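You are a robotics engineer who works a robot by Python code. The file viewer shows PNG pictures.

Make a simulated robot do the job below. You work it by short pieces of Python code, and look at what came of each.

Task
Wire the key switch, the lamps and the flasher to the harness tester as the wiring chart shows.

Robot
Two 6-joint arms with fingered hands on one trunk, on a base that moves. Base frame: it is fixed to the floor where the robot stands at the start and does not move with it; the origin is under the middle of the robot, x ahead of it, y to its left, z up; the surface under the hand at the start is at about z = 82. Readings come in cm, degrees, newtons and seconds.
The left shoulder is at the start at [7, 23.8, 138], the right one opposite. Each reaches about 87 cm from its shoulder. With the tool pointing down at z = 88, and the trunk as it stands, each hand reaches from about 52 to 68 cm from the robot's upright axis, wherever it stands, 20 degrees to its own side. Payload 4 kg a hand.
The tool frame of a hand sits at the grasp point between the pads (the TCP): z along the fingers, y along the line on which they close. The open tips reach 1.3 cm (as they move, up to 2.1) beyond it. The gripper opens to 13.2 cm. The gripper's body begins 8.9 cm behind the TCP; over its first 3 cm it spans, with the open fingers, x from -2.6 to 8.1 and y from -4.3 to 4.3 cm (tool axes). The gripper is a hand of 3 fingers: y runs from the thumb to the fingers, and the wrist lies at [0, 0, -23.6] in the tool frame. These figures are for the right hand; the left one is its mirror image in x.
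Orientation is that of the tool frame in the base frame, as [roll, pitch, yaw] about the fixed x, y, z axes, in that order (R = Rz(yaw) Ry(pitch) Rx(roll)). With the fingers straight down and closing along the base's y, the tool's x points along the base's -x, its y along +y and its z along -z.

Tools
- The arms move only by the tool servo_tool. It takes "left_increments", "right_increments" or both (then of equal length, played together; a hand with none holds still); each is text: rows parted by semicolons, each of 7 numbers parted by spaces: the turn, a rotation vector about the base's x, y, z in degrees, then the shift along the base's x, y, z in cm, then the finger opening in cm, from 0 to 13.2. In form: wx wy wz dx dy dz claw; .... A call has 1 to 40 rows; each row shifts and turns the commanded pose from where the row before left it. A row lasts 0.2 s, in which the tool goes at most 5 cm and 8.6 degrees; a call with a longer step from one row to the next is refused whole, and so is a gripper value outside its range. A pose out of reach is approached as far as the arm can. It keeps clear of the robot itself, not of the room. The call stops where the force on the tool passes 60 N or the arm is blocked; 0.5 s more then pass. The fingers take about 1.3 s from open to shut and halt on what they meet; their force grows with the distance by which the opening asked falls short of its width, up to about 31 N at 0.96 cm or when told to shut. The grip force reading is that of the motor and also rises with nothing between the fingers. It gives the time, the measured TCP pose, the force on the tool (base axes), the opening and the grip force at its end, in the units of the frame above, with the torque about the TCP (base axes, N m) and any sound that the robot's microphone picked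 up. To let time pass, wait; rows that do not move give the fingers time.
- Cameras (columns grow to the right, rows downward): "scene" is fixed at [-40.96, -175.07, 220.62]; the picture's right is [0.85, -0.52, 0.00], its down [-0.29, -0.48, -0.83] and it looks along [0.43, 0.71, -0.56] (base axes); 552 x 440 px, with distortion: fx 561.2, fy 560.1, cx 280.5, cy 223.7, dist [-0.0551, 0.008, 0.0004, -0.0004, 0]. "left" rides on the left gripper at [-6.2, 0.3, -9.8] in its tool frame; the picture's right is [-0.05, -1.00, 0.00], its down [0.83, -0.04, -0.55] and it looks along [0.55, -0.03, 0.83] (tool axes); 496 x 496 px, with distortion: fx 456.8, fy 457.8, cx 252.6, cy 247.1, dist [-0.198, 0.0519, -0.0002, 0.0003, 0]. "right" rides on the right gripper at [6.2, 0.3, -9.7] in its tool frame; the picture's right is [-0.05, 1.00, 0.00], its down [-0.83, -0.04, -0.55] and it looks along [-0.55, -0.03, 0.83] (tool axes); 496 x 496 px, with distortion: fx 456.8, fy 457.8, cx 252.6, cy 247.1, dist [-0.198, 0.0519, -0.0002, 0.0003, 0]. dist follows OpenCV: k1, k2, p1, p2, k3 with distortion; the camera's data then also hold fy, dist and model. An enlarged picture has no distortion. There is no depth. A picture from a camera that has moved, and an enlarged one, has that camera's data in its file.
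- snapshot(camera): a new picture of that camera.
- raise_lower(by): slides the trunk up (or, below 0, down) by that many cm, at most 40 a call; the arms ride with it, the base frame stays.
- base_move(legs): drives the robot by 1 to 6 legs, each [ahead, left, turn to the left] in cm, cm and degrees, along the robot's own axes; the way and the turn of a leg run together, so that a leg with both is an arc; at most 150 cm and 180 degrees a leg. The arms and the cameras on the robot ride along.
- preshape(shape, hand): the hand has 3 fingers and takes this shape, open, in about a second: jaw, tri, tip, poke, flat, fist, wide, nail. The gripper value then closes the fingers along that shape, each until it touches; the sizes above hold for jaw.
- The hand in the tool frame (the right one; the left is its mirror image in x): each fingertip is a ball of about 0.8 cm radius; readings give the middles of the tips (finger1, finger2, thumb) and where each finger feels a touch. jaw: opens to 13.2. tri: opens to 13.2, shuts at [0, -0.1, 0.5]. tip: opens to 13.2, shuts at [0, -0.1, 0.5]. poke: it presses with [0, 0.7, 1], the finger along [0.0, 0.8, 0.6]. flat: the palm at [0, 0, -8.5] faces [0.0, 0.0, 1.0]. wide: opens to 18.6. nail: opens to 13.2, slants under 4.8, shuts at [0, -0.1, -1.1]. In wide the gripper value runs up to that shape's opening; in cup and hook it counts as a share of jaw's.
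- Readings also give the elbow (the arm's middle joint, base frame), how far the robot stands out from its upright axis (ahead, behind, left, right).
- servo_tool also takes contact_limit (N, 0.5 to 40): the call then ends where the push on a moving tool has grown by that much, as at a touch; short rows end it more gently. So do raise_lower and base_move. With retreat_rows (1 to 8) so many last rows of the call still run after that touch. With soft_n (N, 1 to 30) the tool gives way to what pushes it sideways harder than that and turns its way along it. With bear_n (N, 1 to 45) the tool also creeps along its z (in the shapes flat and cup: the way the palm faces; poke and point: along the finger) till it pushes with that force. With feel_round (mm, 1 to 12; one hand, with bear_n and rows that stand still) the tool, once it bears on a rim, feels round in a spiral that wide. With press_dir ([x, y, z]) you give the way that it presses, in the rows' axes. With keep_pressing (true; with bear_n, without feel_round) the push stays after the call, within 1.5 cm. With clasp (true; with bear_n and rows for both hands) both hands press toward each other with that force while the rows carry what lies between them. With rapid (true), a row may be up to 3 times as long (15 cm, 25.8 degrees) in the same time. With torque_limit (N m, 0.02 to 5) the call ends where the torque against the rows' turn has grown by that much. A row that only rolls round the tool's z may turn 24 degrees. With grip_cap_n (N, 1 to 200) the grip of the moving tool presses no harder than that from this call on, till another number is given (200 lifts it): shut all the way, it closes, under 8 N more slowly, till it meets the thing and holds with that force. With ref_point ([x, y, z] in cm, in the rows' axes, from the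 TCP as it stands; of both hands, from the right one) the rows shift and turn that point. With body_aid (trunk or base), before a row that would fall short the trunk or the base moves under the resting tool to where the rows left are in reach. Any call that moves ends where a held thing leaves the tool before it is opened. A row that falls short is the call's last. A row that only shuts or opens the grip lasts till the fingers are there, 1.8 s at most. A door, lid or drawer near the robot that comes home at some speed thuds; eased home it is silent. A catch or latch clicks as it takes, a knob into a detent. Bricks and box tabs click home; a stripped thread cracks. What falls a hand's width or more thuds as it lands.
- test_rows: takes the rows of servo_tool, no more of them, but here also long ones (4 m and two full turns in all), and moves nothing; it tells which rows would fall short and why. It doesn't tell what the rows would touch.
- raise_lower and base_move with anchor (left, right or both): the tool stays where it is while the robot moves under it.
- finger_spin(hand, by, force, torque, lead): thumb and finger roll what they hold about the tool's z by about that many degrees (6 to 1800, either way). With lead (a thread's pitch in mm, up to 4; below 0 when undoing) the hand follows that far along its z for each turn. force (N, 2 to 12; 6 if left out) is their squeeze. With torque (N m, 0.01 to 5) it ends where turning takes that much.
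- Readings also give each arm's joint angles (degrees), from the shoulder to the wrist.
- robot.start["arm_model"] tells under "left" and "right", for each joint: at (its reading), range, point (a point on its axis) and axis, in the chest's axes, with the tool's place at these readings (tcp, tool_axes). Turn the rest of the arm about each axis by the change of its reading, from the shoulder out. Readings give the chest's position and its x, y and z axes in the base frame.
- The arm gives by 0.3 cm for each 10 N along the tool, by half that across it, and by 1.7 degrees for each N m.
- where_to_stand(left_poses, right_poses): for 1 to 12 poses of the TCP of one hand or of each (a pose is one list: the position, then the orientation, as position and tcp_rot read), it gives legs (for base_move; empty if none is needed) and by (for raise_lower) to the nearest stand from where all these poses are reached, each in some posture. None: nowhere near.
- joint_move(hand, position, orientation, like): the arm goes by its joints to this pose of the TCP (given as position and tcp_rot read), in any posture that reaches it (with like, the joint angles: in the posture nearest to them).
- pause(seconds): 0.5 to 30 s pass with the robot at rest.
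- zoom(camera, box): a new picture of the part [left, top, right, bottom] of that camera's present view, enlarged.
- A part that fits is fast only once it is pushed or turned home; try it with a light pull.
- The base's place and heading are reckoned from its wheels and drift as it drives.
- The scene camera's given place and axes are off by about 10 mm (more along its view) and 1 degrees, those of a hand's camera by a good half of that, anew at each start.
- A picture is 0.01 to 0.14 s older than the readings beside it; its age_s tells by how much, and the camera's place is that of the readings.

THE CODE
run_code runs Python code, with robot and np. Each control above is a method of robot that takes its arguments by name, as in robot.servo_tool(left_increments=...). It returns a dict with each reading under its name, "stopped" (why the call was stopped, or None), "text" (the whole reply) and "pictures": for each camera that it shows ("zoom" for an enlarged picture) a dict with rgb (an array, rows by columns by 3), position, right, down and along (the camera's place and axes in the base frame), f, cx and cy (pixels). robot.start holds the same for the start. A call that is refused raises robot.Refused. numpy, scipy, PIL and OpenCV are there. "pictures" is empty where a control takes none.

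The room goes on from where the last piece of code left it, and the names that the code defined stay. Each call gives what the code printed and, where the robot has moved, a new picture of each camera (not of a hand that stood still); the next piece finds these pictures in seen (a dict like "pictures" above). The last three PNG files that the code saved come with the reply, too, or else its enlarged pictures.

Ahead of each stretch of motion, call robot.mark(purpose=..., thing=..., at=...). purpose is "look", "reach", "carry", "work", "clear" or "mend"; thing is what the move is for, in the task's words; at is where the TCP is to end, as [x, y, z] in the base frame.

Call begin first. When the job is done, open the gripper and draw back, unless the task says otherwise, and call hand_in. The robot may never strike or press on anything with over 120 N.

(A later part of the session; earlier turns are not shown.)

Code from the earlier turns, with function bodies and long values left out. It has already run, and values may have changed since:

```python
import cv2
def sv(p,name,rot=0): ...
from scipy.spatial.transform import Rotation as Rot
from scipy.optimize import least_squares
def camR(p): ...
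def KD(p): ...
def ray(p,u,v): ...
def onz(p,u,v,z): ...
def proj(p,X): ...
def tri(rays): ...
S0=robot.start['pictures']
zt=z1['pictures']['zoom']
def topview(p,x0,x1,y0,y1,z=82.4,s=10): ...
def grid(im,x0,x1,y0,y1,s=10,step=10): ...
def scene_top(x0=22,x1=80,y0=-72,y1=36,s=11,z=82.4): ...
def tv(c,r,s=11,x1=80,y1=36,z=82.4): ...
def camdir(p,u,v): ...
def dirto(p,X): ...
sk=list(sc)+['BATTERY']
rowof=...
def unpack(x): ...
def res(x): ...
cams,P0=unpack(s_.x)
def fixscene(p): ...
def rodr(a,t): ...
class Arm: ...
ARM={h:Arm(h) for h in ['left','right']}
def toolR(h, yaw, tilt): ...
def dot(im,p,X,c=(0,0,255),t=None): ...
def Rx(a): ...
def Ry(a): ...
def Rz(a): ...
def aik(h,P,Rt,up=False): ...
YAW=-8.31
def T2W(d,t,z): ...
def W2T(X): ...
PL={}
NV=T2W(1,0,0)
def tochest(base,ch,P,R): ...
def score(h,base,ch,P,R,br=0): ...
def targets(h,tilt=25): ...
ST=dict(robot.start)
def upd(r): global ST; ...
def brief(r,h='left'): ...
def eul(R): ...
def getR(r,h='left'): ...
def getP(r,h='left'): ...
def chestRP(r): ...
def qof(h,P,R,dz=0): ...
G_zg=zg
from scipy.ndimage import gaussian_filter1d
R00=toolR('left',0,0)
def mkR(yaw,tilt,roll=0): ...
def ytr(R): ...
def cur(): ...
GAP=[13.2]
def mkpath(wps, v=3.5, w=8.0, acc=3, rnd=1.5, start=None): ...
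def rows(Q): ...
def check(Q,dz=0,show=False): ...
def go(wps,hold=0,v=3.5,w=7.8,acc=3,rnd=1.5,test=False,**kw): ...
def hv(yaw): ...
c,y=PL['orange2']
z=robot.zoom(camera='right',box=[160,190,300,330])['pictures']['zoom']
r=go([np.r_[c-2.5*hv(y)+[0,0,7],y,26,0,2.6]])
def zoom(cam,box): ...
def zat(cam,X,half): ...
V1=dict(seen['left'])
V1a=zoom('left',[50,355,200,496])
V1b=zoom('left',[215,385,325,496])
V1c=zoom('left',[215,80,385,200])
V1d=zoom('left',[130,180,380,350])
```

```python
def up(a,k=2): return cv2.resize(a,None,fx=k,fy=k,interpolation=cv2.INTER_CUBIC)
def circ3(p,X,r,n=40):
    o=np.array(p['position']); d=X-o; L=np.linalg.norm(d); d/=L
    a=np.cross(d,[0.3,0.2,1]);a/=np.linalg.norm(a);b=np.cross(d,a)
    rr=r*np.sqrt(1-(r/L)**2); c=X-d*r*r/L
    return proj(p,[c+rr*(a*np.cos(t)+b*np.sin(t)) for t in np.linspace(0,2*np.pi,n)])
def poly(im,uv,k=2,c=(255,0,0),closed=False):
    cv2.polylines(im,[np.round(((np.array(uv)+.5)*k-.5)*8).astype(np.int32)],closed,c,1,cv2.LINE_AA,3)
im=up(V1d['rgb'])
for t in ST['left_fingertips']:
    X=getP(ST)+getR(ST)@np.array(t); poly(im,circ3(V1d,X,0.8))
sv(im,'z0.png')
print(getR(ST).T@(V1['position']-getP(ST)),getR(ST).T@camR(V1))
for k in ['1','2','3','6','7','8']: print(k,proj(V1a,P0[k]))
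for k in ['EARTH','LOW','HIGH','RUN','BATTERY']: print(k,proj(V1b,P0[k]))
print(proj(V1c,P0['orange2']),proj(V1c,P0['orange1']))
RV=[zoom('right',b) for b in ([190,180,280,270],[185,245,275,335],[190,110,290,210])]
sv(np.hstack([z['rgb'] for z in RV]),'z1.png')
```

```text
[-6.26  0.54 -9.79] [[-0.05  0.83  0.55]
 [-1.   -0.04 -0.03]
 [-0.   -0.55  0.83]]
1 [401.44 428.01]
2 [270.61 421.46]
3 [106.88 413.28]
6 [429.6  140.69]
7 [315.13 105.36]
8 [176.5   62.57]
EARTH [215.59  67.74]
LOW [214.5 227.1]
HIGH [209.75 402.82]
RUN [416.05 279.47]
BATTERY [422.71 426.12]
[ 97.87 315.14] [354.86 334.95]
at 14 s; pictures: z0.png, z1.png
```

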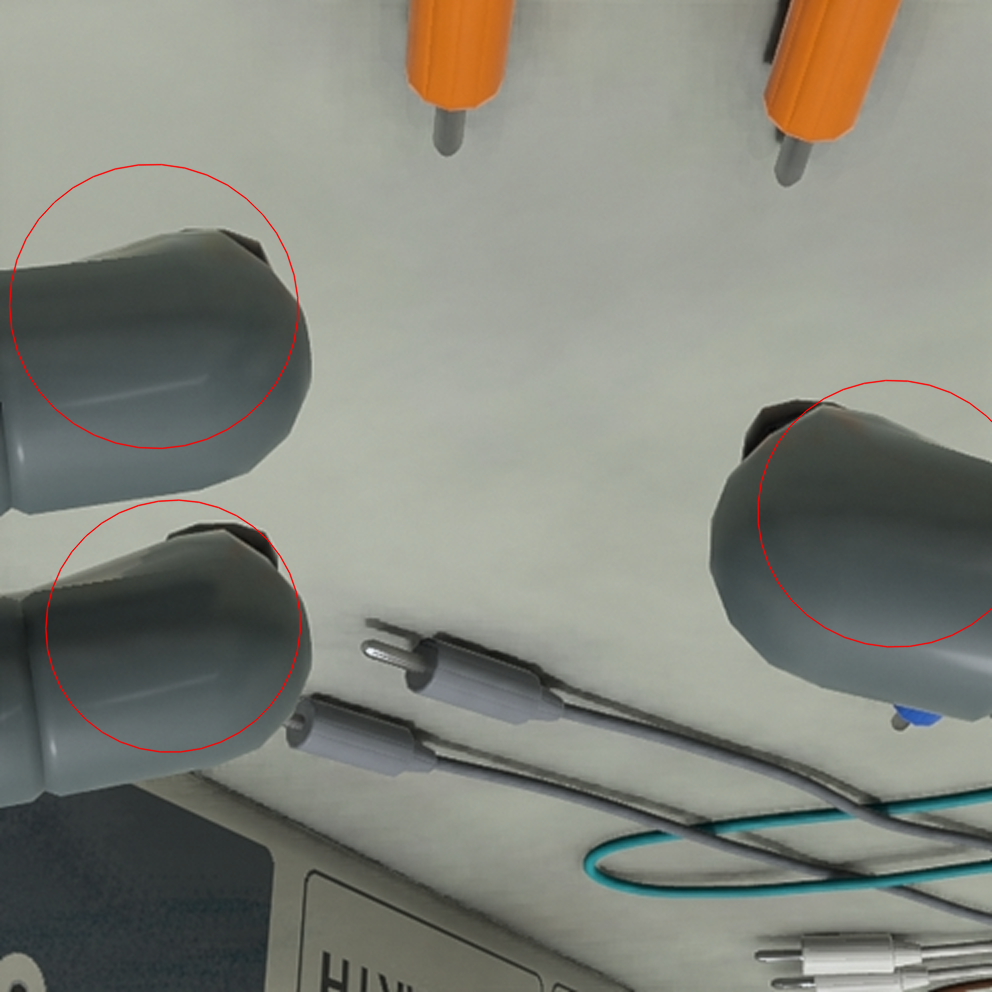

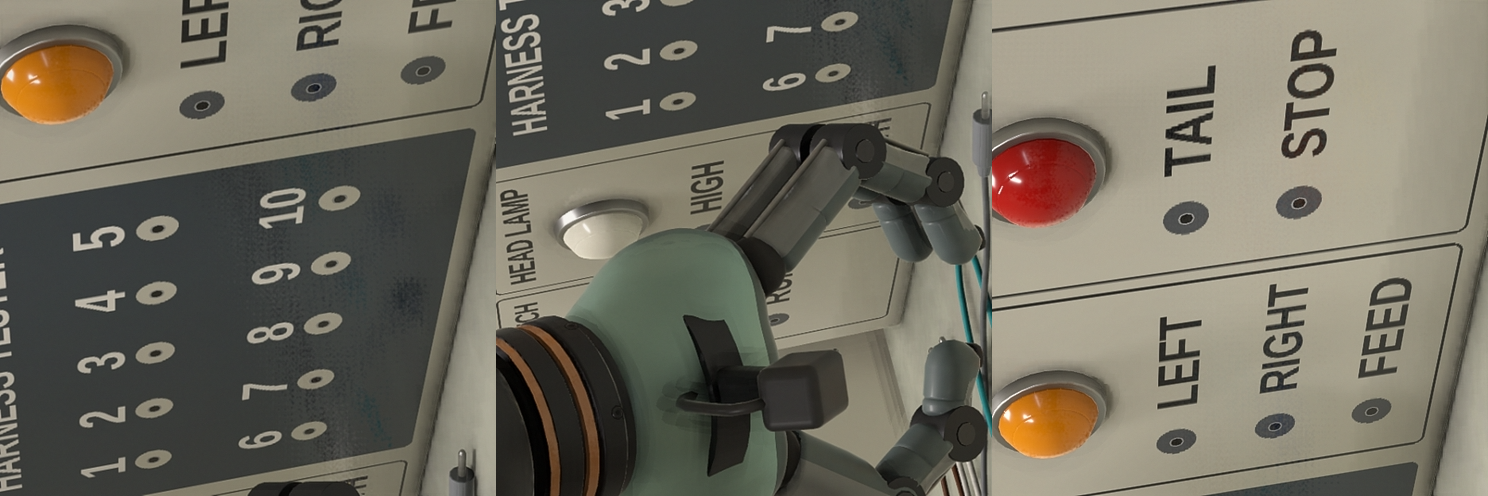

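```python
SKEW=26.0; PC=np.array([-0.6,-0.05,0.47])
def mkR(yaw,tilt,roll=0): return Rz(yaw)@Rx(roll)@Ry(-tilt)@Rz(SKEW)@R00
def ytr(R):
    e=Rot.from_matrix(R@R00.T@Rz(-SKEW)).as_euler('ZXY',degrees=True); y=e[0]
    if y<-135: y+=360
    return np.array([y,-e[2],e[1]])
def cur(): return np.r_[getP(ST)+getR(ST)@PC,ytr(getR(ST))]
def tcp(A): return np.array(A[:3])-mkR(*A[3:6])@PC
def rows(Q):
    out=[]
    for A,B in zip(Q[:-1],Q[1:]):
        w=np.degrees(Rot.from_matrix(mkR(*B[3:6])@mkR(*A[3:6]).T).as_rotvec())
        out.append(' '.join(f'{x:.4f}' for x in np.r_[w,tcp(B)-tcp(A),np.clip(B[6],0,13.2)]))
    return out
def check(Q,dz=0,show=False):
    worst=99;wi=None
    for i,A in enumerate(Q):
        qs=[q for q in qof('left',tcp(A),mkR(*A[3:6]),dz) if q[4]<0]
        if not qs: m=-99;q=None
        else: q=qs[0]; m=ARM['left'].margin(q)
        if show: print(i,A,None if q is None else q.round())
        if m<worst: worst=m;wi=(i,None if q is None else q.round())
    return round(float(worst),1),wi
for th in (35,40,45):
    print(th,[mkR(0,th)@(np.array(t)-PC) for t in ([-1.2,1.16,.5],[1.2,.8,.5],[0,-1.26,.44],[-6.2,.3,-9.8],[-8.1,1.4,-8.9],[-8.1,-1,-8.9])])
for dz in (0,-6,-12):
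    print(dz,{k:check([np.r_[PL[k][0],PL[k][1]%360 if PL[k][1]<-135 else PL[k][1],40,0]],dz)[0] for k in PL})
    print(dz,{k:check([np.r_[P0[k]-2.3*NV,YAW,40,0]],dz)[0] for k in sk+['RUN']})
tipw=onz(V1c,1073-992,362,82.45); rearw=onz(V1c,1097-992,128,82.45); print(tipw,rearw,np.linalg.norm(tipw-rearw))
yo=np.degrees(np.arctan2(*(tipw-rearw)[[1,0]])); co=tipw-3.6*hv(yo); print(co,yo)
```

```text
35 [array([ 0.01, -1.35, -0.03]), array([1.65, 0.03, 1.12]), array([-0.01,  1.35,  0.03]), array([-9.89, -2.77,  5.61]), array([-10.38,  -4.59,   4.17]), array([-11.24,  -2.43,   3.57])]
40 [array([ 0.01, -1.35, -0.03]), array([1.54, 0.03, 1.26]), array([-0.01,  1.35,  0.03]), array([-10.34,  -2.77,   4.73]), array([-10.7 ,  -4.59,   3.25]), array([-11.51,  -2.43,   2.58])]
45 [array([ 0.01, -1.35, -0.03]), array([1.43, 0.03, 1.39]), array([-0.01,  1.35,  0.03]), array([-10.71,  -2.77,   3.81]), array([-10.94,  -4.59,   2.31]), array([-11.69,  -2.43,   1.56])]
0 {'brown1': -99.0, 'brown2': -99.0, 'teal1': 9.7, 'teal2': 7.0, 'blue1': 27.0, 'blue2': 34.7, 'red1': 17.8, 'red2': 16.7, 'grey1': 3.5, 'grey2': 16.4, 'orange1': 14.6, 'orange2': 14.8, 'yellow1': 25.8, 'yellow2': 19.8, 'black1': -99.0, 'black2': -99.0, 'green1': 15.2, 'green2': 6.0, 'white1': 42.2, 'white2': 39.9}
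0 {'1': 50.6, '2': 49.1, '3': 48.8, '4': 48.1, '5': 40.6, '6': 62.0, '7': 58.4, '8': 51.5, '9': 44.5, '10': 37.7, 'HIGH': 42.3, 'LOW': 50.7, 'EARTH': 57.4, 'LEFT': 28.5, 'RIGHT': 28.1, 'FEED': 27.5, 'TAIL': 13.7, 'STOP': 14.4, 'BATTERY': 46.8, 'RUN': 40.3}
-6 {'brown1': 13.5, 'brown2': 13.5, 'teal1': 5.4, 'teal2': 3.0, 'blue1': 17.0, 'blue2': 24.8, 'red1': 8.6, 'red2': 7.4, 'grey1': 21.7, 'grey2': 28.1, 'orange1': 12.8, 'orange2': 13.3, 'yellow1': 26.4, 'yellow2': 19.2, 'black1': -99.0, 'black2': -99.0, 'green1': 13.5, 'green2': 1.4, 'white1': 32.9, 'white2': 25.5}
-6 {'1': 43.3, '2': 41.8, '3': 41.5, '4': 38.8, '5': 36.5, '6': 52.0, '7': 50.5, '8': 50.2, '9': 48.2, '10': 40.1, 'HIGH': -99.0, 'LOW': 34.9, 'EARTH': 46.8, 'LEFT': 29.3, 'RIGHT': 28.8, 'FEED': 28.2, 'TAIL': 12.8, 'STOP': 13.4, 'BATTERY': -99.0, 'RUN': 38.4}
-12 {'brown1': 16.6, 'brown2': 21.6, 'teal1': 7.2, 'teal2': 4.1, 'blue1': 7.2, 'blue2': 15.0, 'red1': -1.3, 'red2': -2.2, 'grey1': 31.6, 'grey2': 35.7, 'orange1': 10.9, 'orange2': 11.6, 'yellow1': 27.2, 'yellow2': 18.4, 'black1': -2.7, 'black2': -6.3, 'green1': 11.4, 'green2': -4.6, 'white1': -99.0, 'white2': -99.0}
-12 {'1': -99.0, '2': 36.6, '3': 36.0, '4': 29.9, '5': 27.1, '6': 44.4, '7': 42.9, '8': 42.6, '9': 40.3, '10': 38.1, 'HIGH': -99.0, 'LOW': -99.0, 'EARTH': -99.0, 'LEFT': 29.6, 'RIGHT': 29.5, 'FEED': 29.0, 'TAIL': 11.9, 'STOP': 12.5, 'BATTERY': -99.0, 'RUN': -99.0}
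[ 55.97 -27.98  82.45] [ 52.71 -31.42  82.45] 4.7382213383322105
[ 53.5  -30.59  82.45] 46.59796841749669
at 14 s; pictures: none, as the robot has not moved
```

```python
r=upd(robot.preshape(shape='tip',hand='left')); GAP[0]=13.2; brief(r)
r=go([np.r_[co+[0,0,5.0]-1.0*hv(yo),yo,36,0,3.5],np.r_[co+[0,0,3.2],yo,40,0,1.8]],w=4,acc=3,hold=2)
V2=dict(seen['left']) if False else None
sv(zat('right',cur()[:3]+[0,0,2],45),'z1.png',-1)
```

```text
t 14.9 stop None | pos [51.52, -32.34, 89.49] T [ 55.65 -24.55  89.49] rot [-179.8, -25.9, 48.5] F [0.6, 0.3, 0.3] M [-0.01, 0.06, 0.0] gap 13.01 gf 0.1
   q [7.9, -6.4, 0.0, 94.3, -32.6, -98.9, -10.1] chest [-4.0, -29.21, 138.21] tips [[-1.2, 7.06, 0.58], [1.2, 6.93, 0.7], [0.0, -7.49, 0.56]] {}
rows 13 margin (14.3, (9, array([  7.,  -9.,  87., -46., -89.,  19.])))
t 18.0 stop None | pos [53.53, -30.5, 86.37] T [ 57.38 -22.44  86.37] rot [159.7, -35.4, 79.2] F [-0.1, 0.0, 0.6] M [0.02, 0.04, -0.02] gap 1.69 gf 0.1
   q [6.6, -8.7, 0.0, 84.1, -48.5, -86.8, 21.1] chest [-4.01, -29.21, 138.21] tips [[-1.14, 1.62, 0.48], [1.2, 1.69, 0.52], [0.02, -1.81, 0.44]] {}
   ytr [46.65 40.14 -0.01] err [ 0.11 -0.15 -0.    0.06  0.14 -0.01]
at 18 s; pictures: scene, left, z1.png
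```

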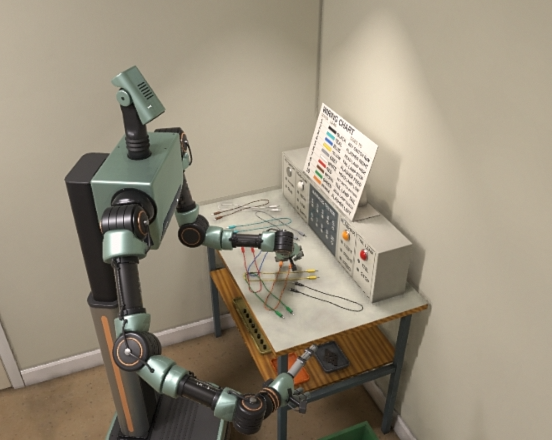

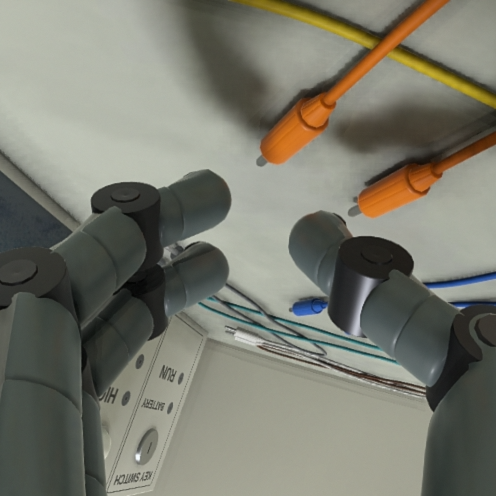

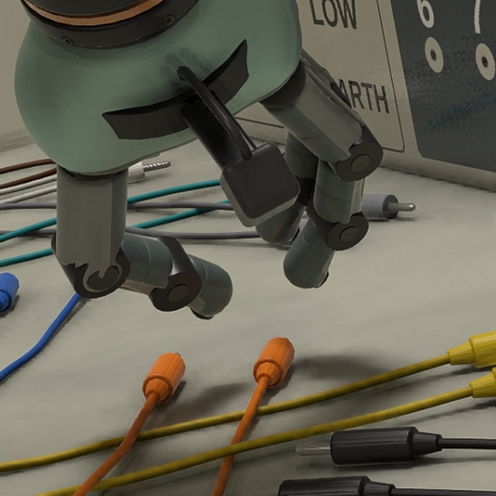

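```python
V2=dict(seen['left']); V2['P']=getP(ST);V2['R']=getR(ST); V2['tips']=np.array(ST['left_fingertips'])
V2a=zoom('left',[165,150,345,310]); V2b=zoom('left',[245,70,355,180]); V2c=zoom('left',[340,135,450,245]); V2d=zoom('left',[100,335,200,435])
im=up(V2a['rgb'])
for t in ST['left_fingertips']:
    X=getP(ST)+getR(ST)@np.array(t); poly(im,circ3(V2a,X,0.8))
sv(im,'z0.png')
sv(np.hstack([V2b['rgb'],V2c['rgb'],V2d['rgb']]),'z1.png')
print(getR(ST).T@(V2['position']-getP(ST)),np.degrees(Rot.from_matrix((V1['R'].T@camR(V1)).T@getR(ST).T@camR(V2)).as_rotvec()))
print(getR(robot.start).T@(S0['left']['position']-getP(robot.start)),np.degrees(Rot.from_matrix((V1['R'].T@camR(V1)).T@getR(robot.start).T@camR(S0['left'])).as_rotvec()))
```

```text
[-6.32  0.35 -9.9 ] [-0.1  -0.19 -0.01]
[-6.37  0.26 -9.86] [-0.09 -0.36  0.16]
at 18 s; pictures: z0.png, z1.png
```

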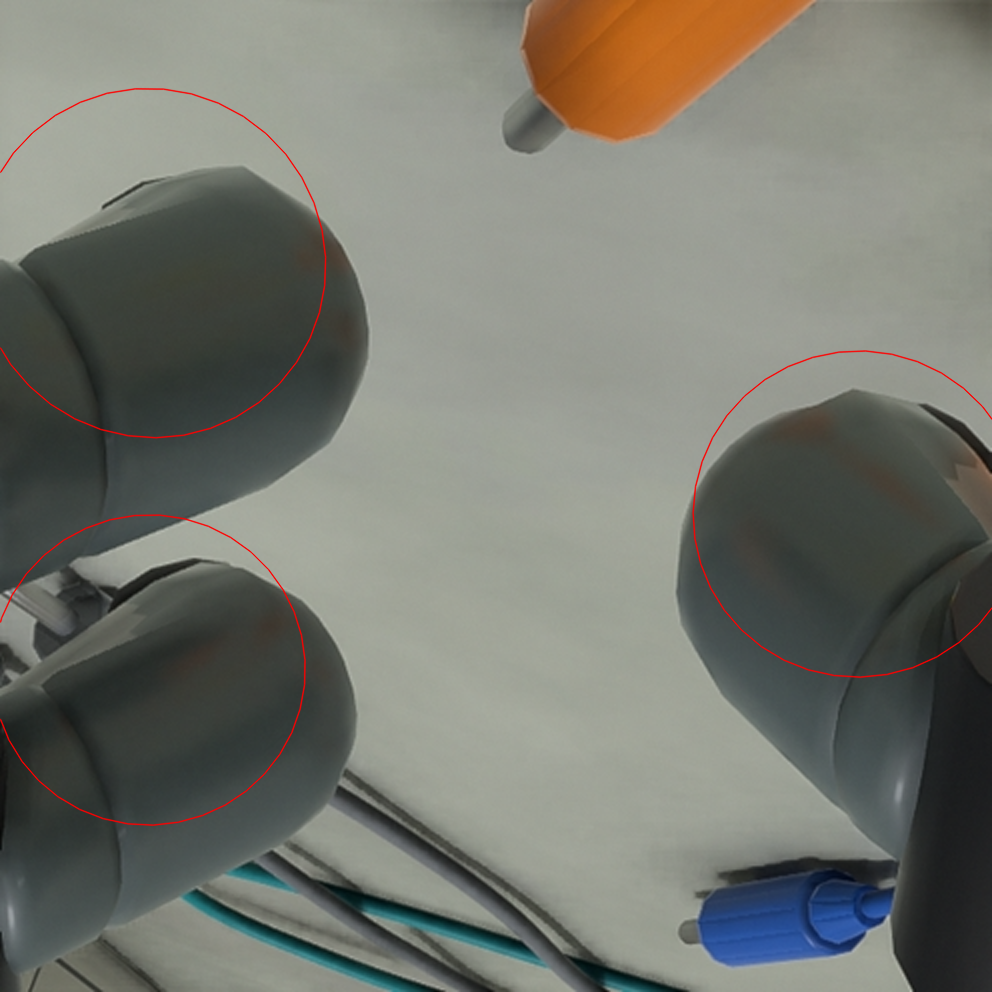

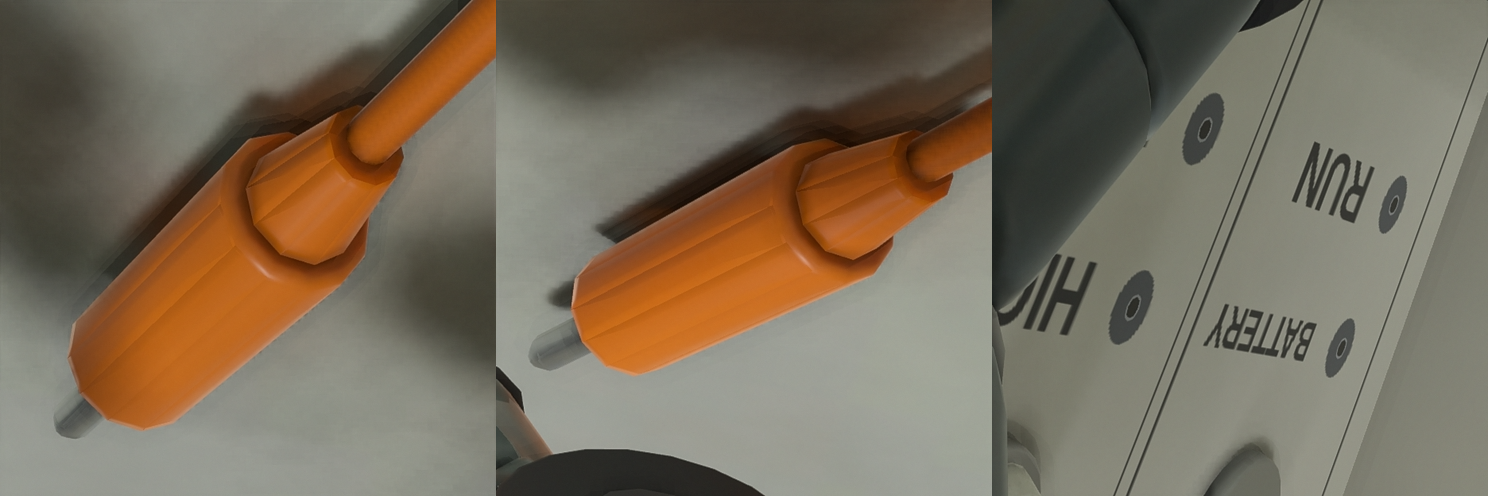

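```python
from scipy.ndimage import map_coordinates, gaussian_filter
def withpose(p,o,R):
    q=dict(p); q['position']=np.array(o); q['right'],q['down'],q['along']=R.T; return q
def fproj(p,X):
    c=(np.asarray(X,float)-p['position'])@np.array([p['right'],p['down'],p['along']]).T
    x=c[...,0]/c[...,2];y=c[...,1]/c[...,2]
    if 'dist' in p:
        D=p['dist'];r2=x*x+y*y;k=1+D[0]*r2+D[1]*r2*r2
        x,y=x*k+2*D[2]*x*y+D[3]*(r2+2*x*x),y*k+D[2]*(r2+2*y*y)+2*D[3]*x*y
    return np.stack([p['f']*x+p['cx'],p.get('fy',p['f'])*y+p['cy']],-1)
def ortho(p): return withpose(p,p['position'],camR(p))
TV=T2W(0,1,0)
def findsock(p,X,light,half=2.2,s=30):
    p=ortho(p); g=np.arange(-half,half+1e-6,1/s); A,B=np.meshgrid(g,g)
    P=X+A[...,None]*TV+B[...,None]*np.array([0,0,1.]); uv=fproj(p,P).astype(np.float32)
    I=cv2.remap(p['rgb'].mean(2).astype(np.float32),uv[...,0],uv[...,1],cv2.INTER_CUBIC,borderMode=cv2.BORDER_REPLICATE)
    gg=np.arange(-1.0,1.001,1/s); a,b=np.meshgrid(gg,gg); rr=np.hypot(a,b)
    sm=lambda x:1/(1+np.exp(np.clip(x/0.025,-50,50)))
    Tm=(sm(rr-0.78)-sm(rr-0.24)*1.1) if light else (1-sm(rr-0.78)-0.4*sm(rr-0.2))
    M=cv2.matchTemplate(I,Tm.astype(np.float32),cv2.TM_CCOEFF_NORMED); i,j=np.unravel_index(M.argmax(),M.shape)
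    if i in (0,M.shape[0]-1) or j in (0,M.shape[1]-1): return None,0
    f=lambda l,c,r:0.5*(l-r)/(l-2*c+r)
    di=f(M[i-1,j],M[i,j],M[i+1,j]); dj=f(M[i,j-1],M[i,j],M[i,j+1])
    Y=X+TV*((j+dj)/s-half+1.0)+np.array([0,0,(i+di)/s-half+1.0]); u=fproj(p,Y)
    H,Wd=p['rgb'].shape[:2]
    if not(8<u[0]<Wd-8 and 8<u[1]<H-8): return None,0
    return u,float(M[i,j])
SOCK=['1','2','3','4','5','6','7','8','9','10','HIGH','LOW','EARTH','LEFT','RIGHT','FEED','TAIL','STOP','BATTERY','RUN']
rowof['RUN']=3
def detect(p,SP,half=2.2,thr=0.8):
    out={}
    for k in SOCK:
        c=camR(p).T@(SP[k]-p['position'])
        if c[2]<=0 or np.hypot(*c[:2])/c[2]>0.95: continue
        u=fproj(ortho(p),SP[k]); H,Wd=p['rgb'].shape[:2]
        if not(-30<u[0]<Wd+30 and -30<u[1]<H+30): continue
        uu,sc_=findsock(p,SP[k],k.isdigit(),half)
        if sc_>thr: out[k]=(uu,sc_,uu-u)
    return out
ZS=[robot.zoom(camera='scene',box=b)['pictures']['zoom'] for b in ([278,172,338,240],[312,205,375,280])]
for nm,p in [('V1a',V1a),('V1b',V1b),('V2d',V2d),('R0',RV[0]),('R1',RV[1]),('R2',RV[2]),('S0',fixscene(ZS[0])),('S1',fixscene(ZS[1]))]:
    print(nm,{k:(v[0].round(1).tolist(),round(v[1],2),v[2].round().tolist()) for k,v in detect(p,P0,2.8,0.6).items()})
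```

```text
V1a {'1': ([382.5, 434.9], 0.98, [-19.0, 7.0]), '2': ([254.6, 429.0], 0.98, [-16.0, 7.0]), '3': ([93.7, 421.5], 0.97, [-13.0, 8.0]), '6': ([411.8, 151.9], 0.98, [-18.0, 11.0]), '7': ([300.2, 118.0], 0.98, [-15.0, 13.0]), '8': ([163.8, 77.2], 0.86, [-13.0, 15.0])}
V1b {'HIGH': ([179.8, 412.3], 0.95, [-30.0, 10.0]), 'LOW': ([181.9, 238.9], 0.96, [-33.0, 12.0]), 'EARTH': ([183.8, 79.8], 0.94, [-32.0, 12.0])}
V2d {'HIGH': ([139.2, 306.7], 0.95, [-29.0, 8.0]), 'LOW': ([211.1, 128.5], 0.96, [-33.0, 9.0])}
R0 {'1': ([152.9, 458.9], 0.97, [-27.0, -8.0]), '2': ([153.9, 407.8], 0.98, [-27.0, -8.0]), '3': ([154.8, 352.6], 0.97, [-26.0, -8.0]), '4': ([156.0, 292.9], 0.97, [-26.0, -7.0]), '5': ([157.1, 228.1], 0.97, [-26.0, -7.0]), '6': ([308.7, 430.5], 0.97, [-27.0, -7.0]), '7': ([315.4, 378.9], 0.97, [-26.0, -6.0]), '8': ([322.7, 323.2], 0.97, [-26.0, -7.0]), '9': ([330.5, 263.1], 0.97, [-26.0, -6.0]), '10': ([339.0, 198.0], 0.97, [-26.0, -5.0]), 'LEFT': ([201.7, 104.6], 0.96, [-26.0, -7.0]), 'RIGHT': ([313.4, 87.1], 0.95, [-26.0, -6.0]), 'FEED': ([422.9, 69.9], 0.95, [-25.0, -4.0])}
R1 {'1': ([181.3, 101.0], 0.98, [-27.0, -7.0]), '2': ([182.3, 50.1], 0.98, [-26.0, -7.0]), '6': ([336.5, 72.7], 0.97, [-26.0, -6.0]), '7': ([343.3, 21.3], 0.97, [-26.0, -6.0]), 'RUN': ([277.4, 319.7], 0.7, [-28.0, -7.0])}
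R2 {'LEFT': ([184.0, 441.0], 0.95, [-23.0, -6.0]), 'RIGHT': ([282.6, 425.5], 0.94, [-23.0, -5.0]), 'FEED': ([379.2, 410.3], 0.94, [-22.0, -4.0]), 'TAIL': ([193.6, 217.7], 0.94, [-22.0, -4.0]), 'STOP': ([306.5, 202.1], 0.94, [-22.0, -4.0])}
S0 {'1': ([304.4, 215.2], 0.96, [0.0, -0.0]), '2': ([336.3, 251.1], 0.95, [0.0, -0.0]), '3': ([369.3, 288.3], 0.95, [1.0, 0.0]), '4': ([403.2, 326.6], 0.95, [0.0, 0.0]), '5': ([438.2, 366.0], 0.96, [0.0, 0.0]), '6': ([300.4, 306.4], 0.95, [0.0, 0.0]), '7': ([331.7, 343.1], 0.96, [-0.0, 0.0]), '8': ([363.9, 380.9], 0.94, [0.0, 1.0]), '9': ([397.3, 420.1], 0.96, [0.0, 1.0]), 'HIGH': ([211.3, 130.1], 0.96, [-0.0, -1.0]), 'LOW': ([209.9, 180.6], 0.96, [1.0, 0.0]), 'EARTH': ([208.6, 230.8], 0.94, [1.0, 1.0]), 'BATTERY': ([133.5, 41.4], 0.97, [-0.0, -1.0]), 'RUN': ([132.9, 91.1], 0.97, [-0.0, -1.0])}
S1 {'2': ([120.8, 32.8], 0.95, [-0.0, -0.0]), '3': ([150.6, 66.5], 0.96, [0.0, 0.0]), '4': ([181.2, 101.1], 0.96, [0.0, -0.0]), '5': ([212.9, 136.7], 0.96, [0.0, -0.0]), '6': ([88.4, 82.8], 0.96, [-0.0, 0.0]), '7': ([116.7, 116.0], 0.95, [-0.0, -0.0]), '8': ([145.8, 150.2], 0.93, [-0.0, 0.0]), '9': ([176.0, 185.6], 0.96, [-0.0, 0.0]), '10': ([207.0, 222.0], 0.96, [-0.0, -0.0]), 'LEFT': ([264.5, 215.5], 0.98, [0.0, 0.0]), 'RIGHT': ([260.5, 264.8], 0.97, [0.0, 0.0]), 'FEED': ([256.5, 313.2], 0.96, [-0.0, 0.0]), 'TAIL': ([364.5, 329.2], 0.97, [0.0, 0.0]), 'STOP': ([359.1, 379.6], 0.96, [0.0, 0.0])}
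at 18 s; pictures: 065_zoom.png, 066_zoom.png
```

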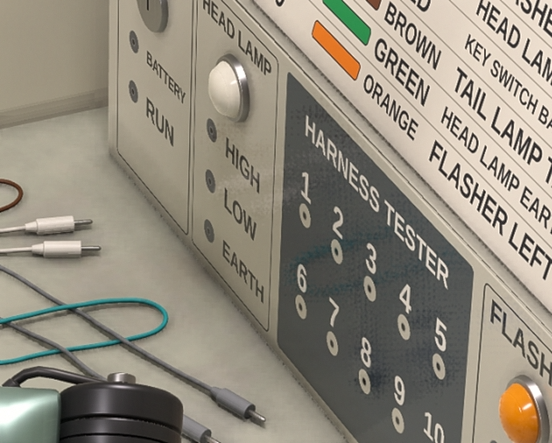

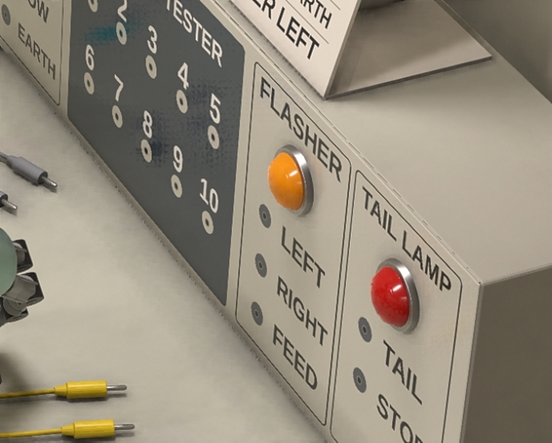

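```python
DIM=dict(Rb=0.56,Lb=2.6,Lc=0.9,r1=0.44,r2=0.28,rp=0.19,Lp=1.4)
def rings(D):
    return [(0,D['Rb']),(-D['Lb'],D['Rb']),(-D['Lb'],D['r1']),(-D['Lb']-D['Lc'],D['r2']),(0,D['rp']),(D['Lp']-0.2,D['rp']),(D['Lp']-0.07,D['rp']*0.68),(D['Lp'],D['rp']*0.2),(-D['Lb']-D['Lc'],0.17),(-D['Lb']-D['Lc']-0.8,0.17)]
PARTS={'body':[0,1],'cone':[2,3],'pin':[4,5,6,7],'cable':[8,9]}
NA=48; ANG=np.arange(NA)*2*np.pi/NA
def axisR(yaw,pitch): return Rz(yaw)@Ry(-pitch)
def verts(D): return np.array([[s,r*np.cos(a),r*np.sin(a)] for s,r in rings(D) for a in ANG])
def contour(p,pose,D,step=5,occ=None):
    # pose: front-face centre xyz, yaw, pitch
    V=verts(D); uv=fproj(p,V@axisR(*pose[3:5]).T+pose[:3]); H={}
    for n,rs in PARTS.items():
        idx=np.concatenate([np.arange(NA)+NA*r for r in rs]); hh=idx[cv2.convexHull(uv[idx].astype(np.float32),returnPoints=False).ravel()]; H[n]=hh
    out=[]
    for n in ('body','cone','pin'):
        hh=H[n]; c=uv[hh].mean(0); carry=0
        for a,b in zip(hh,np.roll(hh,-1)):
            e=uv[b]-uv[a]; L=np.linalg.norm(e)
            if L<1e-6: continue
            nn=np.array([e[1],-e[0]])/L
            if nn@(uv[a]-c)<0: nn=-nn
            s=carry
            while s<L:
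                q=uv[a]+e*s/L
                if all(cv2.pointPolygonTest(uv[H[m]].astype(np.float32),(float(q[0]),float(q[1])),True)<-2 for m in H if m!=n): out.append((a,b,s/L,nn[0],nn[1],q[0],q[1],n=='pin'))
                s+=step
            carry=s-L
    out=np.array(out,float); Hh,Wd=p['rgb'].shape[:2]
    ok=(out[:,5]>4)&(out[:,5]<Wd-5)&(out[:,6]>4)&(out[:,6]<Hh-5); out=out[ok]
    if occ is not None: out=out[~occ[out[:,6].astype(int),out[:,5].astype(int)]]
    return out
def labimg(p,wl):
    L=cv2.cvtColor(p['rgb'].astype(np.float32)/255,cv2.COLOR_RGB2Lab); L[...,0]*=wl; return gaussian_filter(L,(0.8,0.8,0))
def edges(L,Lp,C,w):
    t=np.arange(-w-2,w+2.01,0.5); U=C[:,5,None]+C[:,3,None]*t; Vv=C[:,6,None]+C[:,4,None]*t
    S=np.stack([map_coordinates(L[...,k],[Vv,U],order=1,mode='nearest') for k in range(3)],-1)
    Sp=map_coordinates(Lp,[Vv,U],order=1,mode='nearest'); pin=C[:,7]>0
    G=np.linalg.norm(S[:,8:]-S[:,:-8],axis=-1)*0.5+np.linalg.norm(S[:,6:-2]-S[:,2:-6],axis=-1)
    G[pin]=(np.abs(Sp[:,8:]-Sp[:,:-8])*0.5+np.abs(Sp[:,6:-2]-Sp[:,2:-6]))[pin]
    tt=t[4:-4]; Gw=G*np.exp(-0.5*(tt/(1.2*w))**2); i=Gw.argmax(1); g=G[np.arange(len(C)),i]
    return tt[i],np.clip(g/15,0,1)*np.where(pin,0.7,1)
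def fitplug(views,pose,free,D=None,dfree=(),wl=0.25,ws=(0.25,0.15,0.08,0.05,0.03),occs=None,prior=None,wts=None):
    D=dict(D or DIM); pose=np.array(pose,float); free=list(free)
    Ls=[(labimg(p,wl),labimg(p,1)[...,0]) for p in views]; occs=occs or [None]*len(views); wts=wts or [1]*len(views)
    for wcm in ws:
        data=[]
        for p,(L,Lp),oc,wv in zip(views,Ls,occs,wts):
            ppc=p['f']/np.linalg.norm(pose[:3]-p['position'])
            C=contour(p,pose,D,max(2,0.05*ppc),oc); d,wt=edges(L,Lp,C,max(2,int(round(wcm*ppc))))
            data.append((p,C,d,wt*wv,ppc))
        def f(x):
            q=pose.copy(); q[free]=x[:len(free)]; DD=dict(D); DD.update(zip(dfree,x[len(free):])); V=verts(DD); r=[]
            for p,C,d,wt,ppc in data:
                X=V[C[:,0].astype(int)]*(1-C[:,2:3])+V[C[:,1].astype(int)]*C[:,2:3]
                uv=fproj(p,X@axisR(*q[3:5]).T+q[:3]); r.append((((uv-C[:,5:7])*C[:,3:5]).sum(1)-d)*wt/ppc)
            if prior is not None: r.append(np.tile(prior(q)*0.02,20)/np.sqrt(20)*3)
            return np.concatenate(r)
        s=least_squares(f,np.r_[pose[free],[D[k] for k in dfree]],loss='cauchy',f_scale=max(wcm/4,0.015),x_scale=np.r_[np.array([1,1,1,20,20])[free],np.ones(len(dfree))])
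        pose[free]=s.x[:len(free)]; D.update(zip(dfree,s.x[len(free):]))
    return pose,D,float(np.median(np.abs(s.fun)))
def draw(p,pose,D=None,k=1,im=None,occ=None):
    im=up(p['rgb'],k).copy() if im is None else im
    for q in contour(p,np.array(pose),D or DIM,5/k,occ): cv2.circle(im,(int((q[5]+.5)*k),int((q[6]+.5)*k)),0 if k==1 else 1,(255,0,255),-1)
    return im
def initpose(p,tip,rear,z):
    a=onz(p,*tip,z); b=onz(p,*rear,z); y=np.degrees(np.arctan2(*(a-b)[[1,0]])); return np.r_[b+(DIM['Lb']+DIM['Lc'])*hv(y),y,0]
ims=[]; FITS={}
for nm,p,tip,rear in [('o2a',V1c,(81,358),(105,128)),('o1a',V1c,(327,380),(402,160)),('o2b',V2b,(70,423),(368,143)),('o1b',V2c,(48,355),(425,166)),('g1',G_zg,(298,104),(58,243)),('g2',G_zg,(420,269),(210,412)),('t1',zt,(96,343),(181,135)),('t2',zt,(306,393),(404,196))]:
    p=ortho(p); q0=initpose(p,tip,rear,82.45)
    q,D,e=fitplug([p],q0,[0,1,3],dfree=['Rb','Lb','Lc','r1','r2','rp','Lp']); FITS[nm]=(p,q,D)
    print(nm,q,{k:round(v,3) for k,v in D.items()},round(e,3)); ims.append(draw(p,q,D))
sv(np.vstack([np.hstack([ims[0],ims[2],ims[3]]),np.hstack([ims[4],ims[5],ims[6]])]),'z0.png')
```

```text
o2a [ 55.02 -29.03  82.45  46.56   0.  ] {'Rb': np.float64(0.532), 'Lb': np.float64(2.5), 'Lc': np.float64(0.843), 'r1': np.float64(0.396), 'r2': np.float64(0.255), 'rp': np.float64(0.166), 'Lp': np.float64(1.385)} 0.0
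o1a [ 52.2  -26.2   82.45  47.73   0.  ] {'Rb': np.float64(0.529), 'Lb': np.float64(2.525), 'Lc': np.float64(0.847), 'r1': np.float64(0.397), 'r2': np.float64(0.252), 'rp': np.float64(0.164), 'Lp': np.float64(1.408)} 0.0
o2b [ 54.72 -28.84  82.45  46.41   0.  ] {'Rb': np.float64(0.546), 'Lb': np.float64(2.504), 'Lc': np.float64(0.89), 'r1': np.float64(0.426), 'r2': np.float64(0.255), 'rp': np.float64(0.072), 'Lp': np.float64(1.537)} 0.001
o1b [ 51.88 -25.98  82.45  47.67   0.  ] {'Rb': np.float64(0.551), 'Lb': np.float64(2.523), 'Lc': np.float64(0.889), 'r1': np.float64(0.41), 'r2': np.float64(0.259), 'rp': np.float64(0.174), 'Lp': np.float64(1.43)} 0.001
g1 [ 38.99 -52.95  82.45 -87.07   0.  ] {'Rb': np.float64(0.522), 'Lb': np.float64(2.504), 'Lc': np.float64(0.847), 'r1': np.float64(0.397), 'r2': np.float64(0.24), 'rp': np.float64(0.0), 'Lp': np.float64(1.402)} 0.001
g2 [ 34.92 -52.82  82.45 -80.66   0.  ] {'Rb': np.float64(0.522), 'Lb': np.float64(2.499), 'Lc': np.float64(0.838), 'r1': np.float64(0.39), 'r2': np.float64(0.242), 'rp': np.float64(0.051), 'Lp': np.float64(1.38)} 0.001
t1 [ 44.34   5.44  82.45 165.74   0.  ] {'Rb': np.float64(0.538), 'Lb': np.float64(2.504), 'Lc': np.float64(0.871), 'r1': np.float64(0.405), 'r2': np.float64(0.254), 'rp': np.float64(0.169), 'Lp': np.float64(1.411)} 0.0
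t2 [ 43.31   1.64  82.45 165.89   0.  ] {'Rb': np.float64(0.54), 'Lb': np.float64(2.497), 'Lc': np.float64(0.864), 'r1': np.float64(0.399), 'r2': np.float64(0.255), 'rp': np.float64(0.154), 'Lp': np.float64(1.428)} 0.0
at 18 s; pictures: z0.png
```

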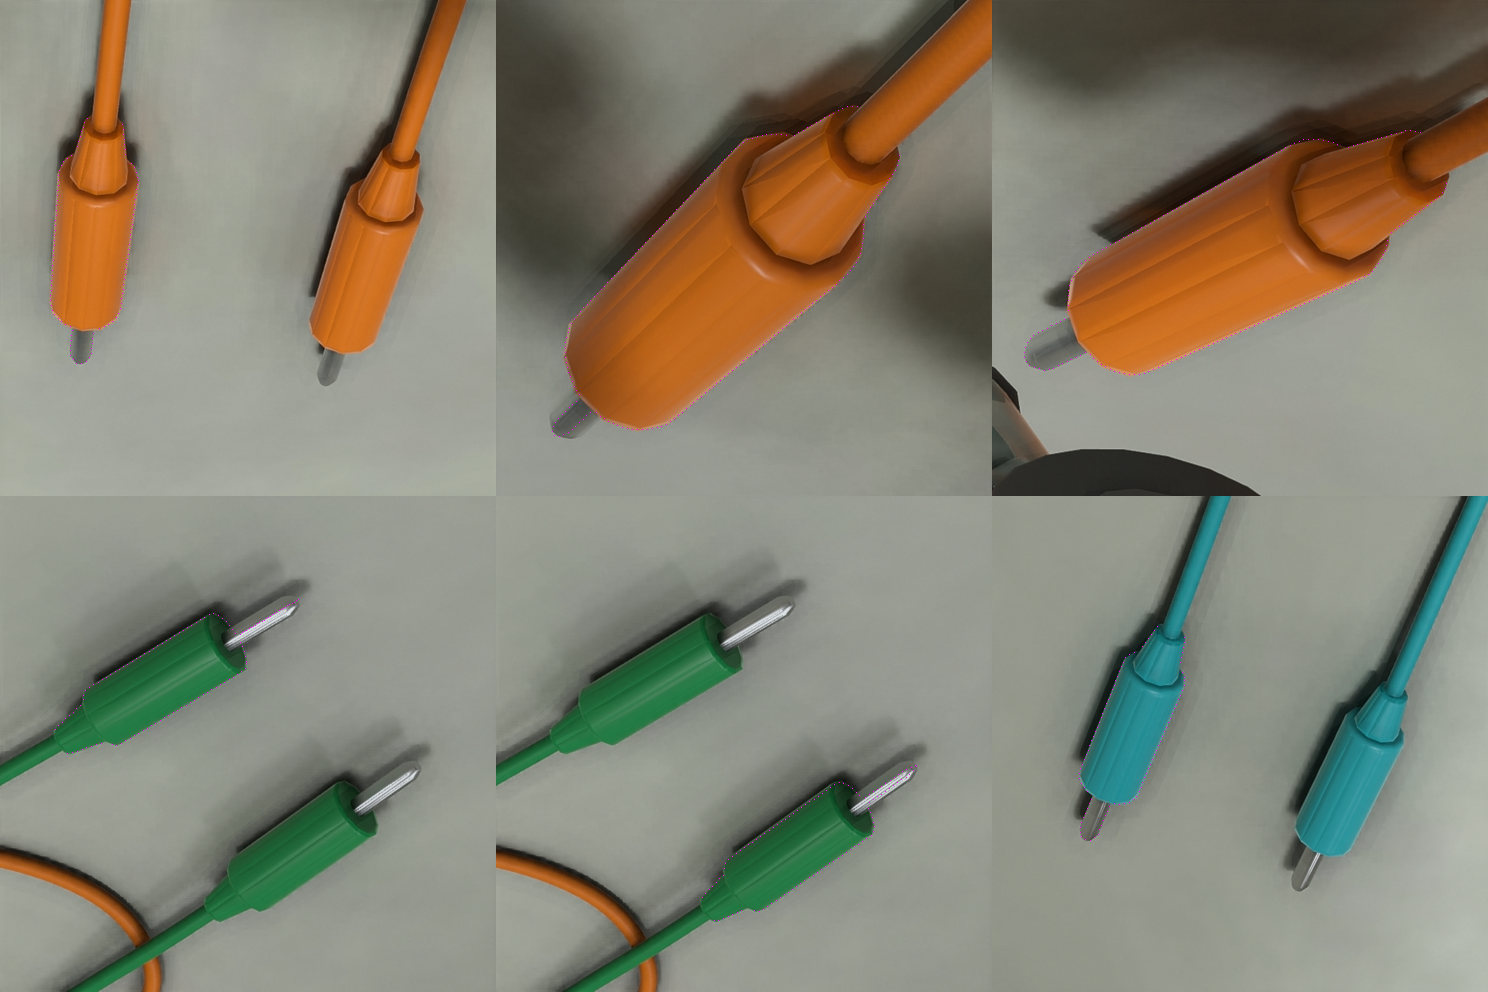

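```python
DIM=dict(Rb=0.535,Lb=2.5,Lc=0.855,r1=0.40,r2=0.253,rp=0.168,Lp=1.41)
HE0=(np.array([-6.28,0.35,-9.85]),V2['R'].T@camR(V2))
def ncoord(p,u):
    d=camR(p).T@ray(p,*u)[1]; return d[:2]/d[2]
VIEWS=[]  # dict(kind,P,R,obs=[(name,normalized xy,sigma cm)])
def addview(kind,P,R,obs,given=None): VIEWS.append(dict(kind=kind,P=np.array(P),R=np.array(R),obs=obs,given=given))
def sobs(ps,SP,half=2.8,thr=0.9,sig=0.02):
    return [(k,ncoord(p,v[0]),sig) for p in ps for k,v in detect(p,SP,half,thr).items()]
def pobs(name,p,q,sig=0.02):
    return [(name+s,ncoord(p,fproj(p,q[:3]+a*axisR(*q[3:5])[:,0])),sig) for s,a in (('f',0),('r',-3))]
def refit(nm): p,q,D=FITS[nm]; return p,fitplug([p],q,[0,1,2,3],ws=(0.08,0.05,0.03))[0]
for nm in FITS: print(nm,refit(nm)[1])
addview('left',V1['P'],V1['R'],sobs([V1a,V1b],P0)+pobs('o2',*refit('o2a'))+pobs('o1',*refit('o1a')),V1)
tipobs=[(V2['tips'][i]+[0,[-.08,-.08,.08][i],0],ncoord(V2a,((u[0]-.5)/2,(u[1]-.5)/2)),0.08) for i,u in enumerate([(205,330),(207,712),(842,565)])]
addview('left',V2['P'],V2['R'],sobs([V2d],P0)+pobs('o2',*refit('o2b'))+pobs('o1',*refit('o1b'))+tipobs,V2)
addview('right',RV[0]['position'],camR(RV[0]),sobs(RV,P0,sig=0.03))
zo=zat('scene',[45,-40,82.4],45)
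addview('scene',fixscene(ZS[0])['position'],camR(fixscene(ZS[0])),sobs([fixscene(z) for z in ZS],P0,sig=0.04))
def layout(x):
    yaw,d,t0,z0,pt,dz,tl,tf,pd,z1,dz1=x; n=hv(yaw); t=hv(yaw+90); S={}
    for i in range(10): S[str(i+1)]=(t0-pt*(i%5),z0-dz*(i//5))
    for k,tt,r in [('HIGH',tl,0),('LOW',tl,1),('EARTH',tl,2),('BATTERY',tl+pd,0),('RUN',tl+pd,1),('LEFT',tf,0),('RIGHT',tf,1),('FEED',tf,2),('TAIL',tf-pd,0),('STOP',tf-pd,1)]: S[k]=(t0+tt,z0+z1-dz1*r)
    return {k:n*d+t*a+[0,0,b] for k,(a,b) in S.items()}
LAY=np.array([YAW,75.25,-3.6,94.85,4.6,7.0,14.2,-25.75,13.0,-1.5,4.0])
PLG={'o2':np.array([54.8,-28.9,46.5]),'o1':np.array([52,-26.1,47.7])}
def rv(v): return Rot.from_rotvec(np.radians(v)).as_matrix()
def leftpose(P,R,he): return P+R@(HE0[0]+he[:3]),R@HE0[1]@rv(he[3:])
ZT=[82.4]; HE=np.zeros(6); TOUCH=[]
def ba(sp=0.06,sr=0.15):
    global LAY,HE,SP
    pn=list(PLG); nv=len(VIEWS)
    def un(x): return x[:11],x[11:17],x[17],dict(zip(pn,x[18:18+3*len(pn)].reshape(-1,3))),x[18+3*len(pn):].reshape(-1,6)
    def f(x,ret=False):
        lay,he,zt_,pl,dv=un(x); S=layout(lay); r=[]; poses=[]
        for k,a in pl.items(): S[k+'f']=np.r_[a[:2],zt_]; S[k+'r']=S[k+'f']-3*hv(a[2])
        for V,d in zip(VIEWS,dv):
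            P=V['P']+d[:3]; R=rv(d[3:])@V['R']
            if V['kind']=='left': o,Rc=leftpose(P,R,he); r+=list(d[:3]/sp)+list(d[3:]/sr)
            else: o,Rc=P,R; r+=list(d[:3]/1.0)+list(d[3:]/1.0)
            poses.append((o,Rc))
            X=np.array([S[k] if isinstance(k,str) else P+R@k for k,_,_ in V['obs']]); c=(X-o)@Rc
            r+=list(((c[:,:2]-np.array([a[1] for a in V['obs']])*c[:,2:])/np.array([a[2] for a in V['obs']])[:,None]).ravel())
        r+=list(he[:3]/0.35)+list(he[3:]/0.4)+[(lay[4]-4.6)/0.03,(lay[5]-7)/0.03,(lay[8]-13)/0.05,(lay[10]-4)/0.02]
        return poses if ret else np.array(r)
    x0=np.r_[LAY,HE,ZT[0],np.ravel([PLG[k] for k in pn]),np.ravel([V.get('d',np.zeros(6)) for V in VIEWS])]
    s=least_squares(f,x0,loss='soft_l1'); LAY,HE,ZT[0],pl,dv=un(s.x); PLG.update(pl); SP=layout(LAY)
    for V,d,ps in zip(VIEWS,dv,f(s.x,True)): V['d']=d; V['pose']=ps
    sd=np.sqrt(np.diag(np.linalg.inv(s.jac.T@s.jac)))
    print('rms',np.sqrt(np.mean(s.fun**2)).round(2),'LAY',LAY,'\n sd',sd[:4],'HE',HE,'sd',sd[11:17],'zplug',round(ZT[0],2),round(sd[17],2),PLG)
    for V in VIEWS[-8:]: print('  ',V['kind'],len(V['obs']),V['d'])
ba()
```

```text
o2a [ 55.05 -28.99  82.4   46.55   0.  ]
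o1a [ 52.21 -26.17  82.41  47.71   0.  ]
o2b [ 54.64 -29.    82.56  46.38   0.  ]
o1b [ 51.81 -26.28  82.62  47.73   0.  ]
g1 [ 38.75 -52.76  82.04 -86.91   0.  ]
g2 [ 34.7  -52.66  82.11 -79.79   0.  ]
t1 [ 44.45   5.45  82.57 165.74   0.  ]
t2 [ 43.43   1.66  82.58 166.08   0.  ]
rms 0.26 LAY [ -8.73  75.88  -2.86  94.94   4.6    7.01  14.16 -25.79  13.    -1.5    4.01] 
 sd [0.28 0.18 0.34 0.13] HE [-0.38  0.25 -0.21  0.21  0.49 -0.04] sd [0.13 0.08 0.19 0.15 0.28 0.2 ] zplug 82.44 0.12 {'o2': array([ 54.67, -29.36,  46.76]), 'o1': array([ 51.82, -26.55,  47.85])}
   left 12 [-0.   -0.01 -0.   -0.02  0.05  0.05]
   left 9 [ 0.    0.01  0.    0.02 -0.01  0.01]
   right 22 [-0.06  0.28  0.04 -0.58  0.11 -0.04]
   scene 28 [-0.34  0.91 -0.26  0.04 -0.04 -0.36]
at 18 s; pictures: 068_zoom.png
```

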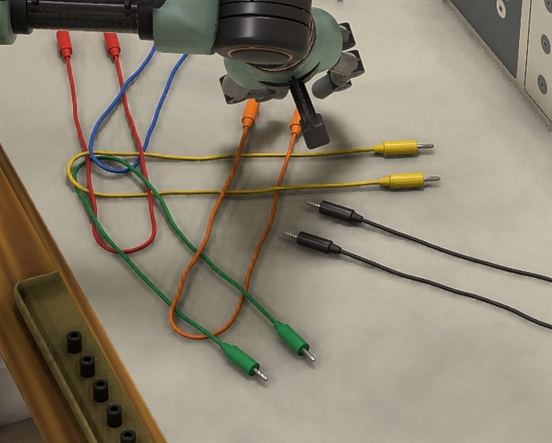

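```python
def L(p):
    o,R=leftpose(p['P'],p['R'],HE); return withpose(p,o,R)
a=PLG['o2']; yo=a[2]; g=np.r_[a[:2],0]-2.15*hv(yo)
robot.mark(purpose='reach',thing='orange lead, first plug',at=list(tcp(np.r_[g[:2],82.7,yo,40,0]).round(1)))
r=go([np.r_[g[:2],84.4,yo,40,0,1.4],np.r_[g[:2],83.25,yo,40,0,1.4]],v=1.0,acc=2)
r=go([np.r_[g[:2],82.45,yo,40,0,1.4]],v=0.12,acc=1,contact_limit=2.0)
print(cur()); print(r['text'])
a1=zoom('left',[165,130,345,310]); sv(np.hstack([a1['rgb'],np.rot90(zat('right',cur()[:3],41)['rgb'],-1)]),'z0.png')
```

```text
rows 5 margin (14.2, (2, array([  7.,  -9.,  82., -49., -86.,  23.])))
t 19.3 stop None | pos [52.95, -30.58, 83.98] T [ 56.81 -22.61  83.98] rot [159.7, -35.4, 79.2] F [-0.1, -0.3, -0.8] M [-0.02, -0.01, 0.02] gap 1.46 gf 0.1
   q [6.6, -8.7, 0.0, 79.7, -48.9, -83.9, 24.5] chest [-4.0, -29.21, 138.21] tips [[-1.14, 1.62, 0.48], [1.17, 1.52, 0.52], [-0.05, -1.57, 0.46]] {}
   ytr [46.65 40.14 -0.01] err [-0.17  0.11  0.01 -0.11  0.14 -0.01]
rows 8 margin (14.2, (0, array([  7.,  -9.,  79., -49., -84.,  25.])))
t 20.4 stop stopped in row 3 (left hand): the force on the tool changed by as much as was asked; the commanded pose now lies on the row's line, as far along as the tool got | pos [52.88, -30.64, 83.84] T [ 56.75 -22.68  83.84] rot [159.7, -35.4, 79.2] F [-1.0, -0.5, -1.4] M [-0.01, 0.01, 0.03] gap 1.43 gf 0.1
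   q [6.7, -8.7, 0.0, 79.5, -48.8, -83.9, 24.5] chest [-3.99, -29.22, 138.21] tips [[-1.14, 1.62, 0.48], [1.17, 1.52, 0.52], [-0.05, -1.57, 0.46]] {}
   ytr [46.65 40.14 -0.01] err [-0.24  0.05  0.67 -0.11  0.14 -0.01]
[ 52.95 -30.88  83.12  46.65  40.14  -0.01]
clock: 20.4
left_position: [52.88, -30.64, 83.84]
left_tcp_rot: [159.7, -35.4, 79.2]
left_force: [-1.0, -0.5, -1.4]
left_torque: [-0.01, 0.01, 0.03]
left_finger_gap: 1.43
left_gripper_force: 0.1
left_shape: tip
left_fingertips: [[-1.14, 1.62, 0.48], [1.17, 1.52, 0.52], [-0.05, -1.57, 0.46]]
left_joint angles: [6.7, -8.7, 0.0, 79.5, -48.8, -83.9, 24.5]
left_elbow: [18.19, -21.79, 107.23]
right_position: [17.76, -93.4, 103.94]
right_tcp_rot: [-104.1, -0.1, -71.4]
right_force: [0.3, -0.7, -0.5]
right_torque: [0.0, 0.0, -0.01]
right_finger_gap: 13.2
right_gripper_force: 0.1
right_shape: jaw
right_fingertips: [[1.18, 7.43, 0.49], [-1.23, 7.41, 0.48], [-0.01, -7.42, 0.33]]
right_joint angles: [9.8, 44.9, 0.0, 65.4, -57.7, 71.1, -93.7]
right_elbow: [-20.58, -74.26, 116.63]
left joints allow a turn about the tool's z of: [190.0, -140.0]
trunk travel left (down, up): [-82.8, 11.2]
robot x, y, heading: [-4.53, -28.66, -36.4]
stands out: [58.7, 26.7, 35.5, 63.4]
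chest position: [-3.99, -29.22, 138.21]
chest axes: [[0.8023, -0.5969, -0.0022], [0.5969, 0.8023, 0.0011], [0.0011, -0.0022, 1.0]]
stopped in row 3 (left hand): the force on the tool changed by as much as was asked; the commanded pose now lies on the row's line, as far along as the tool got
at 20 s; pictures: scene, left, z0.png
```

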